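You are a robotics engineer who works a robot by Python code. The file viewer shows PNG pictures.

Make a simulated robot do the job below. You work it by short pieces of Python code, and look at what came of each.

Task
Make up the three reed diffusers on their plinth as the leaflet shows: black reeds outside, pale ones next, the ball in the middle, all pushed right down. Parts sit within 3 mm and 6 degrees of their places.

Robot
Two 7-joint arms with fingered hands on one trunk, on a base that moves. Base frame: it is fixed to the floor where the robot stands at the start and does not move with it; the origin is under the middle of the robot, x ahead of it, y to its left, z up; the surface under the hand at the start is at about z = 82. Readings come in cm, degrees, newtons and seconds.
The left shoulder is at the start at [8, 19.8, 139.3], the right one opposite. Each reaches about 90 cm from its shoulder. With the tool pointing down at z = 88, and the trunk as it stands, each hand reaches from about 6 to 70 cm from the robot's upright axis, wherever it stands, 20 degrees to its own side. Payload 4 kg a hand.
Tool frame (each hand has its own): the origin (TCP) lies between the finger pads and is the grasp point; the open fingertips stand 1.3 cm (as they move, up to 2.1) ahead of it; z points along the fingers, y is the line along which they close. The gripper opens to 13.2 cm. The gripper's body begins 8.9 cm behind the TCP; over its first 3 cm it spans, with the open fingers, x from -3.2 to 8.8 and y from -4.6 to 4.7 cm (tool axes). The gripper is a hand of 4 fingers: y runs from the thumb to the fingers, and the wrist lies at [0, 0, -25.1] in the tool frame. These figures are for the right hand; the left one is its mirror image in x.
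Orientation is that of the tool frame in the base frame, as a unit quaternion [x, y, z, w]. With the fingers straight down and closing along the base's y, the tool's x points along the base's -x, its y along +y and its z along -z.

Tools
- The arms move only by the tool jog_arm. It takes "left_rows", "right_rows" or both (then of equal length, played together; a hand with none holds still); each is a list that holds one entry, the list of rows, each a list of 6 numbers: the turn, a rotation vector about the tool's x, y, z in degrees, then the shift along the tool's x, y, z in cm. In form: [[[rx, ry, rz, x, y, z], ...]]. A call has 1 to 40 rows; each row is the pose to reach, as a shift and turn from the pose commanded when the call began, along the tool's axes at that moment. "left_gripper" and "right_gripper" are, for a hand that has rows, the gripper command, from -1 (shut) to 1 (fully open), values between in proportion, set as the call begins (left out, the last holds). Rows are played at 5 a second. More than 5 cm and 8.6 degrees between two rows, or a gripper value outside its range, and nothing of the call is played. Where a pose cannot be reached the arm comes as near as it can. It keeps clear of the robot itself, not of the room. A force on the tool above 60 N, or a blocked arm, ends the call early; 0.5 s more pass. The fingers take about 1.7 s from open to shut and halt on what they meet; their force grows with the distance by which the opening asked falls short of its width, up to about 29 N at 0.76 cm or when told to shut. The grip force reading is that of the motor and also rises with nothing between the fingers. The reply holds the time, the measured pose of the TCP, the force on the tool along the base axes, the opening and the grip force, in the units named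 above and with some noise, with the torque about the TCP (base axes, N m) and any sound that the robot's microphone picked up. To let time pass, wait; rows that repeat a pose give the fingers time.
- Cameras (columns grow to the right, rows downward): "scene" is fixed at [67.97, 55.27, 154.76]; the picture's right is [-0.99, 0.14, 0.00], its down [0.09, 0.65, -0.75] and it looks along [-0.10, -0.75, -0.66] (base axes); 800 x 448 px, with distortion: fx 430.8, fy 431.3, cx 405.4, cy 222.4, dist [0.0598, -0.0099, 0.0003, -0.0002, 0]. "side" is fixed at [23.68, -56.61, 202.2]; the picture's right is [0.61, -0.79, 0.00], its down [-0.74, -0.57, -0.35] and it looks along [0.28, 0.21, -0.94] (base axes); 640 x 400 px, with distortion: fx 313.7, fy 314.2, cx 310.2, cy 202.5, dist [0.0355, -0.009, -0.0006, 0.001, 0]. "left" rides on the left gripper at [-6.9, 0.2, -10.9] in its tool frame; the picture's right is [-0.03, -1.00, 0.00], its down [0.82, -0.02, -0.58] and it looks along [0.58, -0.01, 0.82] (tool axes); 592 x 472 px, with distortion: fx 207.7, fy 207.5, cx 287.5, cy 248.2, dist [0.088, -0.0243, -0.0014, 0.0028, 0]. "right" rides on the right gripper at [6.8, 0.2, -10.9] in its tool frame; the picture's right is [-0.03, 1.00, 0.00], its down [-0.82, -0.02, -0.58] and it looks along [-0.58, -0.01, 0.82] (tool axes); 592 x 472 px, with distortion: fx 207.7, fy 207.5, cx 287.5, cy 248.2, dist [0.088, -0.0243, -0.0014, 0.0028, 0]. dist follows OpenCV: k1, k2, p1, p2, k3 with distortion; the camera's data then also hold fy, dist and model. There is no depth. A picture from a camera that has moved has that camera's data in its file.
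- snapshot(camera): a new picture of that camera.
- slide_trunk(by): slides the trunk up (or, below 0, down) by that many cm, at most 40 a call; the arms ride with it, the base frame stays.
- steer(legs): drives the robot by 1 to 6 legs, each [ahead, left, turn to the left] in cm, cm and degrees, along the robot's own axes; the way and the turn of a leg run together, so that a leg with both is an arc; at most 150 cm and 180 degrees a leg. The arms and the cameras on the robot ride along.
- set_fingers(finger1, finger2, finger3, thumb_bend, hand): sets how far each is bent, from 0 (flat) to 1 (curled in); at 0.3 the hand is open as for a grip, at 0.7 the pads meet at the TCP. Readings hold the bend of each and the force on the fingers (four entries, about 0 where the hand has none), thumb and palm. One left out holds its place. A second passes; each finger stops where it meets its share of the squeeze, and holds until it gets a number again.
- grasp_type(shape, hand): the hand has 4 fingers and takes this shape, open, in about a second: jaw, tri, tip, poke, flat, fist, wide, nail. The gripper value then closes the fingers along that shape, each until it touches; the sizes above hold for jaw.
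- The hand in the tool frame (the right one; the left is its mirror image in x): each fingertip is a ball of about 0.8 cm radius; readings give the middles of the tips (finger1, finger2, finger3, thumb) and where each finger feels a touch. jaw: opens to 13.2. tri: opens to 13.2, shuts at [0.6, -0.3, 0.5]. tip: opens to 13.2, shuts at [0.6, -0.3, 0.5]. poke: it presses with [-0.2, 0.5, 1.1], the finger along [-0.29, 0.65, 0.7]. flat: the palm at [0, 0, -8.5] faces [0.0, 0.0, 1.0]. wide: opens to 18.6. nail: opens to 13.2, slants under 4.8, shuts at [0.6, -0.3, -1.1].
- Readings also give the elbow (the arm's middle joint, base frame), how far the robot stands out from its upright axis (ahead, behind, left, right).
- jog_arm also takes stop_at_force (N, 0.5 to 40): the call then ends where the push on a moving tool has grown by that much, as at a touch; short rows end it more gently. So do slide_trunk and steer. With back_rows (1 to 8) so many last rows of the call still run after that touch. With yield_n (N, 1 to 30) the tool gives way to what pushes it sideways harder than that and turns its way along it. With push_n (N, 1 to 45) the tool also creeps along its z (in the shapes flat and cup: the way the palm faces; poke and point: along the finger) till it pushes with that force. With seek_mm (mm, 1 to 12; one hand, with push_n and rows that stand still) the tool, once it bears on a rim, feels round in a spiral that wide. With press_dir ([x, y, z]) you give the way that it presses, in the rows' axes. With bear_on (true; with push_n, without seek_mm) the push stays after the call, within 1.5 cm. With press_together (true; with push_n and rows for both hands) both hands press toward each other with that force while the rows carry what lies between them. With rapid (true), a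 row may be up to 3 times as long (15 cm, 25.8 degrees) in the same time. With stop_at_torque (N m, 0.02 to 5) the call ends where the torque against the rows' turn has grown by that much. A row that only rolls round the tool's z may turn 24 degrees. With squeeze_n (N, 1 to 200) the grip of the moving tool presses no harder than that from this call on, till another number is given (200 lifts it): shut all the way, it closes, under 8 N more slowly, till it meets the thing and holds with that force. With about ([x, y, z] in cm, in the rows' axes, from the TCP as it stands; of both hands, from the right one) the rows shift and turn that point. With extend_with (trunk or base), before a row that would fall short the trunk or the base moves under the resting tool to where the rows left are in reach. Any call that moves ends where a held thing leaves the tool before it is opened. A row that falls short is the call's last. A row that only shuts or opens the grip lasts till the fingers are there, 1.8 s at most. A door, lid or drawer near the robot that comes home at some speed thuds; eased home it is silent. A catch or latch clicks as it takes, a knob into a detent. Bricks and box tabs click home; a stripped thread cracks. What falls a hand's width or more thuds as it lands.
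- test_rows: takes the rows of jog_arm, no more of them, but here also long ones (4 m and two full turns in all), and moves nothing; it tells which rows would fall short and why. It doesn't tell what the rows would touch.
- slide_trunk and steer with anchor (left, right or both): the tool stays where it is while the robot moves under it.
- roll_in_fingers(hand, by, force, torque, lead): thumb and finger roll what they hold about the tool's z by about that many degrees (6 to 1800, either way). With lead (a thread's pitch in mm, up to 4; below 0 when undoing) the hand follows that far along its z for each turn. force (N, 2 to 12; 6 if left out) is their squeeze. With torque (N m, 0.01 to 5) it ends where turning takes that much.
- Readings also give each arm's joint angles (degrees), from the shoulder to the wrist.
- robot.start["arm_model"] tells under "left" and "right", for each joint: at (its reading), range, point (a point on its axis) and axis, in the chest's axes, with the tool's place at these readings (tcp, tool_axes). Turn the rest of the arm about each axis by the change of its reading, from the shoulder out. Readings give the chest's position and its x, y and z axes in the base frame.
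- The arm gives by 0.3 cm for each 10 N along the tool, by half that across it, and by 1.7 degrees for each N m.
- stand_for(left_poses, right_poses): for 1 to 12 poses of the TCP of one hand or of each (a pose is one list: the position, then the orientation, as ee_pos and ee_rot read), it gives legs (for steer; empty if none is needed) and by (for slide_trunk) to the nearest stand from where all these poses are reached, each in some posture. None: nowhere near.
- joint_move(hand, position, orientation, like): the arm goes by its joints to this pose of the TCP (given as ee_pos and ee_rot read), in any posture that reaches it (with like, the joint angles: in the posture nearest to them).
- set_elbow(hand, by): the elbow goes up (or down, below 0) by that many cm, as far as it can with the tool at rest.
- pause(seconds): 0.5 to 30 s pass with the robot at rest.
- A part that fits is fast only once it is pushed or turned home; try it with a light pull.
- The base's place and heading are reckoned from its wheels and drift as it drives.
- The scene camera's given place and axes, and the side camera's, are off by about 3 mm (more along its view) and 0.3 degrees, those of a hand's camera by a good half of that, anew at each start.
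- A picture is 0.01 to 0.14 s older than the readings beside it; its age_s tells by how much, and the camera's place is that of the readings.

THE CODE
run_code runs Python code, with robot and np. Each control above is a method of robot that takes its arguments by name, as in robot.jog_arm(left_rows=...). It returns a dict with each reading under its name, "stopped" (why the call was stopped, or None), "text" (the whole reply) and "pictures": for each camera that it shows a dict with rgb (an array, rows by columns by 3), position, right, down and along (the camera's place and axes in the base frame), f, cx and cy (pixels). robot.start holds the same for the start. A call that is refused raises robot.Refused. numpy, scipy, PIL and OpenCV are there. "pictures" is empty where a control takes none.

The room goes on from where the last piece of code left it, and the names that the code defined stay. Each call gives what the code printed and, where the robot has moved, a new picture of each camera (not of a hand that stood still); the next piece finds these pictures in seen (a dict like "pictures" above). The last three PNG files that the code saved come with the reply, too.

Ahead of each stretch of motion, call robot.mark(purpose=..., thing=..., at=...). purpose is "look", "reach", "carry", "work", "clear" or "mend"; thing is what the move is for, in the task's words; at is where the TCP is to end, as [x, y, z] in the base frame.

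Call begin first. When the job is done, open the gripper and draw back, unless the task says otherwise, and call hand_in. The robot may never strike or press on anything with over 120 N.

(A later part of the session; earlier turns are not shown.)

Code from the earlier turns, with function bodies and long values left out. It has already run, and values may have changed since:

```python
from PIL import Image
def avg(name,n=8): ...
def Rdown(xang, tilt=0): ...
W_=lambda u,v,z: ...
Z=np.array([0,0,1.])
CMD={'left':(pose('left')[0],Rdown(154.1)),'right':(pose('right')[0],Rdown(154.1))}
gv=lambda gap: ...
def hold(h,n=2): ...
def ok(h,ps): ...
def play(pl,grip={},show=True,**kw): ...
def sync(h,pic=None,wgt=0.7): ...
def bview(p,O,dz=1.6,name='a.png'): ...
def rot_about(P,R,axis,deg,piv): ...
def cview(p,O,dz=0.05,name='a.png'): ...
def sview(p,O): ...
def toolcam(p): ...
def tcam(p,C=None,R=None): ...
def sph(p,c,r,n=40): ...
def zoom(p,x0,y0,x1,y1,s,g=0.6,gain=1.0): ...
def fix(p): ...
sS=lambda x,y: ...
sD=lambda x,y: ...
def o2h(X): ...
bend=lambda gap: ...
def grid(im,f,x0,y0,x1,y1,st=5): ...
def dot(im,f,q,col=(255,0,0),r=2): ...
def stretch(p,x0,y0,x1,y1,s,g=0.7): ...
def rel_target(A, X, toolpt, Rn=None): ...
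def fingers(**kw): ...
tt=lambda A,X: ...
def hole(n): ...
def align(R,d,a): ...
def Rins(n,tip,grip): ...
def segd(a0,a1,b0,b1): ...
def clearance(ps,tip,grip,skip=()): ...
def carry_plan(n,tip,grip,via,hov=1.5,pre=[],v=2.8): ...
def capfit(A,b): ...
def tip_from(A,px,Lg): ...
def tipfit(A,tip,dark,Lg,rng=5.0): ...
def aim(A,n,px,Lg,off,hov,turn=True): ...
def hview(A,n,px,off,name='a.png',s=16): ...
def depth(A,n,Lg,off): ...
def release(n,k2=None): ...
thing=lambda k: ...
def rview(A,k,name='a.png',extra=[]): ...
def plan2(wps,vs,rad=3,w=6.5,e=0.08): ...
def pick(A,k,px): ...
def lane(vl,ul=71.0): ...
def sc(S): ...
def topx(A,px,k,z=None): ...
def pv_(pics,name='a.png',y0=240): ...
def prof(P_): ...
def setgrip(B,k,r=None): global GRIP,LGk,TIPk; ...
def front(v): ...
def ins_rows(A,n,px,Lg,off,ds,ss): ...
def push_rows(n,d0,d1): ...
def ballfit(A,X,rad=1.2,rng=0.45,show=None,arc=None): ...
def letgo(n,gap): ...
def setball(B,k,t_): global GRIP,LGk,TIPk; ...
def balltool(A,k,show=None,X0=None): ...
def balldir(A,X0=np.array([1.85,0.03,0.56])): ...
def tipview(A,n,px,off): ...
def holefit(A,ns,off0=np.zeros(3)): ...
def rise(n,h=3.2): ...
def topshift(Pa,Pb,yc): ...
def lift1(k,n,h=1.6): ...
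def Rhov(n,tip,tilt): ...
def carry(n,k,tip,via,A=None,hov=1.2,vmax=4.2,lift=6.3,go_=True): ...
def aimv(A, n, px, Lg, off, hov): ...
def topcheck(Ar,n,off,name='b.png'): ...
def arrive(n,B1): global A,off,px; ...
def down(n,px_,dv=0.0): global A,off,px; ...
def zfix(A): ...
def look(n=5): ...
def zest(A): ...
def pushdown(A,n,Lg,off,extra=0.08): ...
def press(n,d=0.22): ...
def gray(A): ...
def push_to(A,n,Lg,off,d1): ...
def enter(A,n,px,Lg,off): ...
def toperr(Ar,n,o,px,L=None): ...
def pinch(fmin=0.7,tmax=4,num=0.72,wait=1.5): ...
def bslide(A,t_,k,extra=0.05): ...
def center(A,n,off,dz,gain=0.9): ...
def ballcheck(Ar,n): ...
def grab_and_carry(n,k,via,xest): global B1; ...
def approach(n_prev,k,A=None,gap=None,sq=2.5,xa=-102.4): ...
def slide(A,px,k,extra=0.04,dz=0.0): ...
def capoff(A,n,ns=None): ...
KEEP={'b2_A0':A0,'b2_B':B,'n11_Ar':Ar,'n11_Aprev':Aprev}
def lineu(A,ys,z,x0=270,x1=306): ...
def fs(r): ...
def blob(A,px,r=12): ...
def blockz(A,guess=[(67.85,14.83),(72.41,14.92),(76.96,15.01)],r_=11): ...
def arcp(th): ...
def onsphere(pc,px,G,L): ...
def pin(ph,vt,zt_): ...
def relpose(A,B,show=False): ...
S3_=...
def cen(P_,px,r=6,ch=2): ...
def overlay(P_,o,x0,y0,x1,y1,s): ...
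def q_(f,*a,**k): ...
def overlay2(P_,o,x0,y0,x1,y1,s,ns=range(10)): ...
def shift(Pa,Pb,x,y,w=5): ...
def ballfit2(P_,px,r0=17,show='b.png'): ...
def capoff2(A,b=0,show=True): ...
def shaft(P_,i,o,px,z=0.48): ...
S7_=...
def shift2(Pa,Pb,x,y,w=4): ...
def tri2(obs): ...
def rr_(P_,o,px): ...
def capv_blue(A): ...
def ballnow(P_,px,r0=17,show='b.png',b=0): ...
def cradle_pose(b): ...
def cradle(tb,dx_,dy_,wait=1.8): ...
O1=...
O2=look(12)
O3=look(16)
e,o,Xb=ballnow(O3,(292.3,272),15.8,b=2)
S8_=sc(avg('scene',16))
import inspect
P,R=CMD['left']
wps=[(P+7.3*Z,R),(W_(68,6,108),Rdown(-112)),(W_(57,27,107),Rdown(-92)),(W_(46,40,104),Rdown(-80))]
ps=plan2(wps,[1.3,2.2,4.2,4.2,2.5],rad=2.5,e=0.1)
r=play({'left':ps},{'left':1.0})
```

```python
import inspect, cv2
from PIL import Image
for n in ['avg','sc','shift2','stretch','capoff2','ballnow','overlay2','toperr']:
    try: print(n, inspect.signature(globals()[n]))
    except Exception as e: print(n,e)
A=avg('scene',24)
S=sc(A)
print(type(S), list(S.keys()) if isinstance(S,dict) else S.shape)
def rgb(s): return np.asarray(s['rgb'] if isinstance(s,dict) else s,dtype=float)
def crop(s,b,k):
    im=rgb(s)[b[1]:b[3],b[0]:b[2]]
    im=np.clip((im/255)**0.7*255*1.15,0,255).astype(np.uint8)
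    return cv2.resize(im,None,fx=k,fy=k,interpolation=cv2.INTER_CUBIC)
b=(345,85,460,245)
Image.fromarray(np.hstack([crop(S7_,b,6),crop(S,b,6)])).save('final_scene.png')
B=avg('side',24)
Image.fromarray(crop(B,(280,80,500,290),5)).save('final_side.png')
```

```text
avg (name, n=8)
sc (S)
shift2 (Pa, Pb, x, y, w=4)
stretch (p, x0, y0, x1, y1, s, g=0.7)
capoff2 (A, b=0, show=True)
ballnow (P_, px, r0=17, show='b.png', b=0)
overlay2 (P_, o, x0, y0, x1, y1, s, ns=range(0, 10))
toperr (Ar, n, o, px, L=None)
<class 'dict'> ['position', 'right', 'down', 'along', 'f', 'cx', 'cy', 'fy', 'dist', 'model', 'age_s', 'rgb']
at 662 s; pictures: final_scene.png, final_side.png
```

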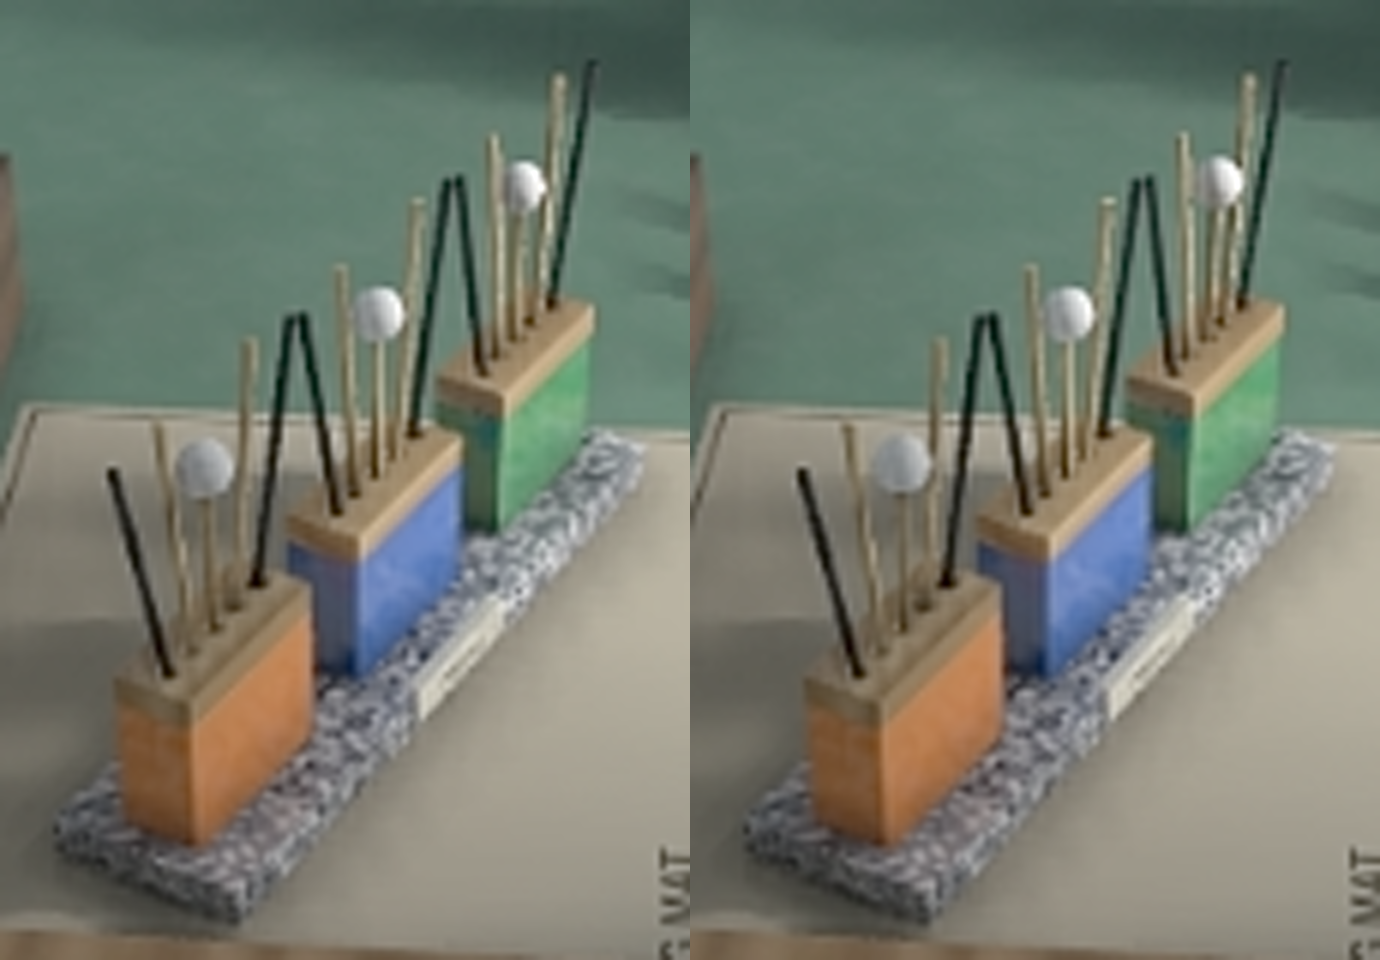

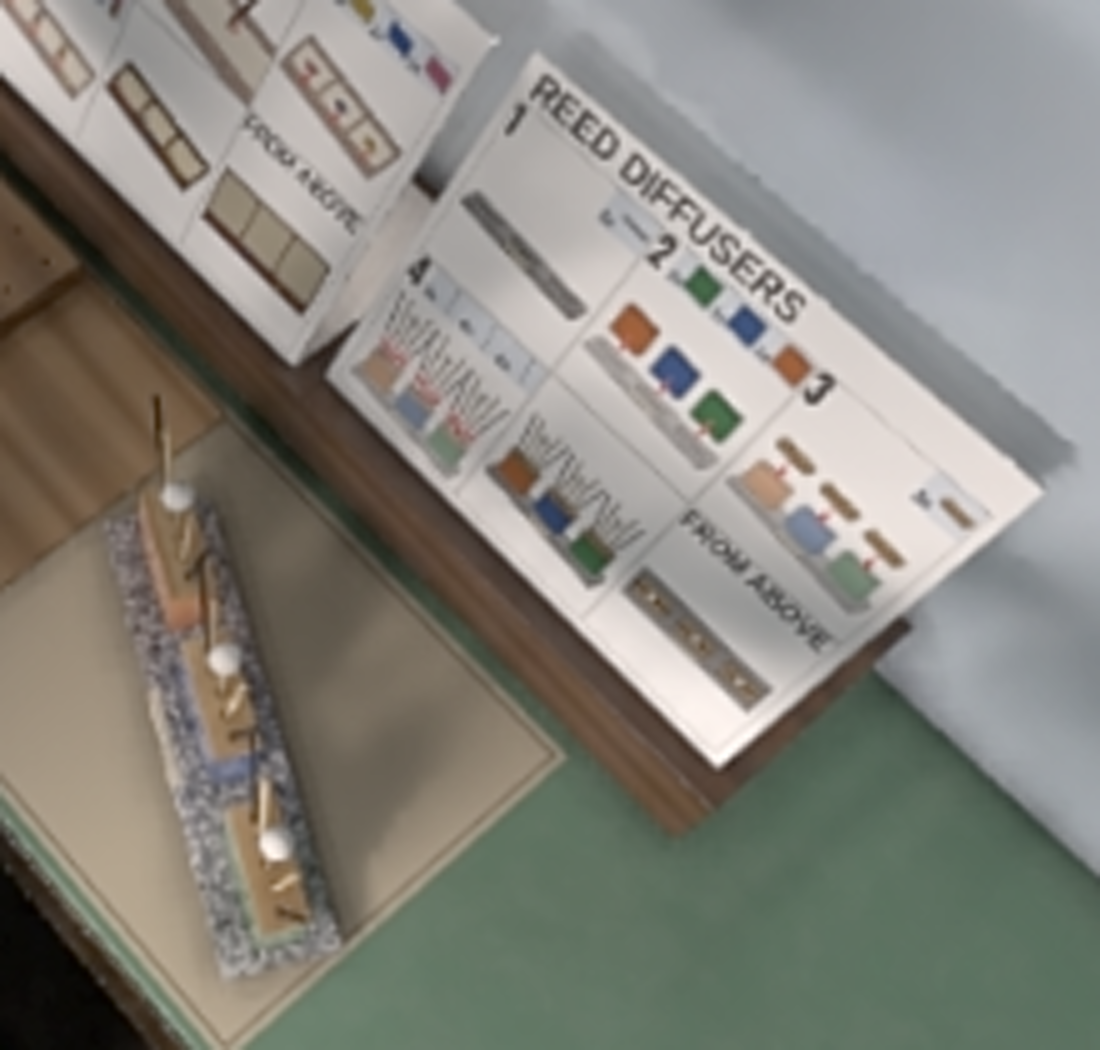

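```python
def px(x,y): return int(round(345+x/6)),int(round(85+y/6))
pts={'o cap near':(150,705),'o cap far':(300,600),'o foot':(190,835),'b cap near':(335,550),'b cap far':(450,450),'b foot':(355,670),'g cap near':(480,400),'g cap far':(585,320),'g foot':(498,525),'plinth near':(232,905),'plinth far':(630,450)}
for k,(x,y) in pts.items():
    a,b_=px(x,y)
    print(k,(a,b_),np.round(shift2(S3_,S,a,b_),2) , np.round(shift2(S7_,S,a,b_),2))
for k,(x,y) in {'ob':(207,466),'bb':(378,313),'gb':(525,186),'k0':(113,472),'p0':(158,427),'p1':(250,340),'k1':(295,318),'p2':(340,267),'p3':(418,200),'k3':(452,180),'p4':(493,135),'p5':(558,75),'k5':(593,62)}.items():
    a,b_=px(x,y); print(k,np.round(shift2(S7_,S,a,b_),2))
```

```text
o cap near (370, 202) [1.  0.  0.1] [0.99 0.   0.1 ]
o cap far (395, 185) [1. 0. 0.] [1. 0. 0.]
o foot (377, 224) [1. 0. 0.] [1. 0. 0.]
b cap near (401, 177) [1. 0. 0.] [1. 0. 0.]
b cap far (420, 160) [1. 0. 0.] [1. 0. 0.]
b foot (404, 197) [1. 0. 0.] [1. 0. 0.]
g cap near (425, 152) [0.99 0.1  0.1 ] [1. 0. 0.]
g cap far (442, 138) [1.  0.1 0.1] [1. 0. 0.]
g foot (428, 172) [1. 0. 0.] [1. 0. 0.]
plinth near (384, 236) [1. 0. 0.] [1. 0. 0.]
plinth far (450, 160) [1. 0. 0.] [1. 0. 0.]
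ob [ 0.91  0.8  -0.6 ]
bb [1. 0. 0.]
gb [ 0.86  1.4  -0.5 ]
k0 [1.  0.  0.1]
p0 [0.98 0.   0.  ]
p1 [0.98 0.   0.  ]
k1 [1.  0.  0.1]
p2 [0.99 0.1  0.  ]
p3 [ 0.99  0.   -0.2 ]
k3 [1. 0. 0.]
p4 [ 0.89 -0.2  -0.3 ]
p5 [1. 0. 0.]
k5 [0.99 0.   0.  ]
at 662 s; pictures: none, as the robot has not moved
```

Request:
hand_in()

```text
Handed in.
```

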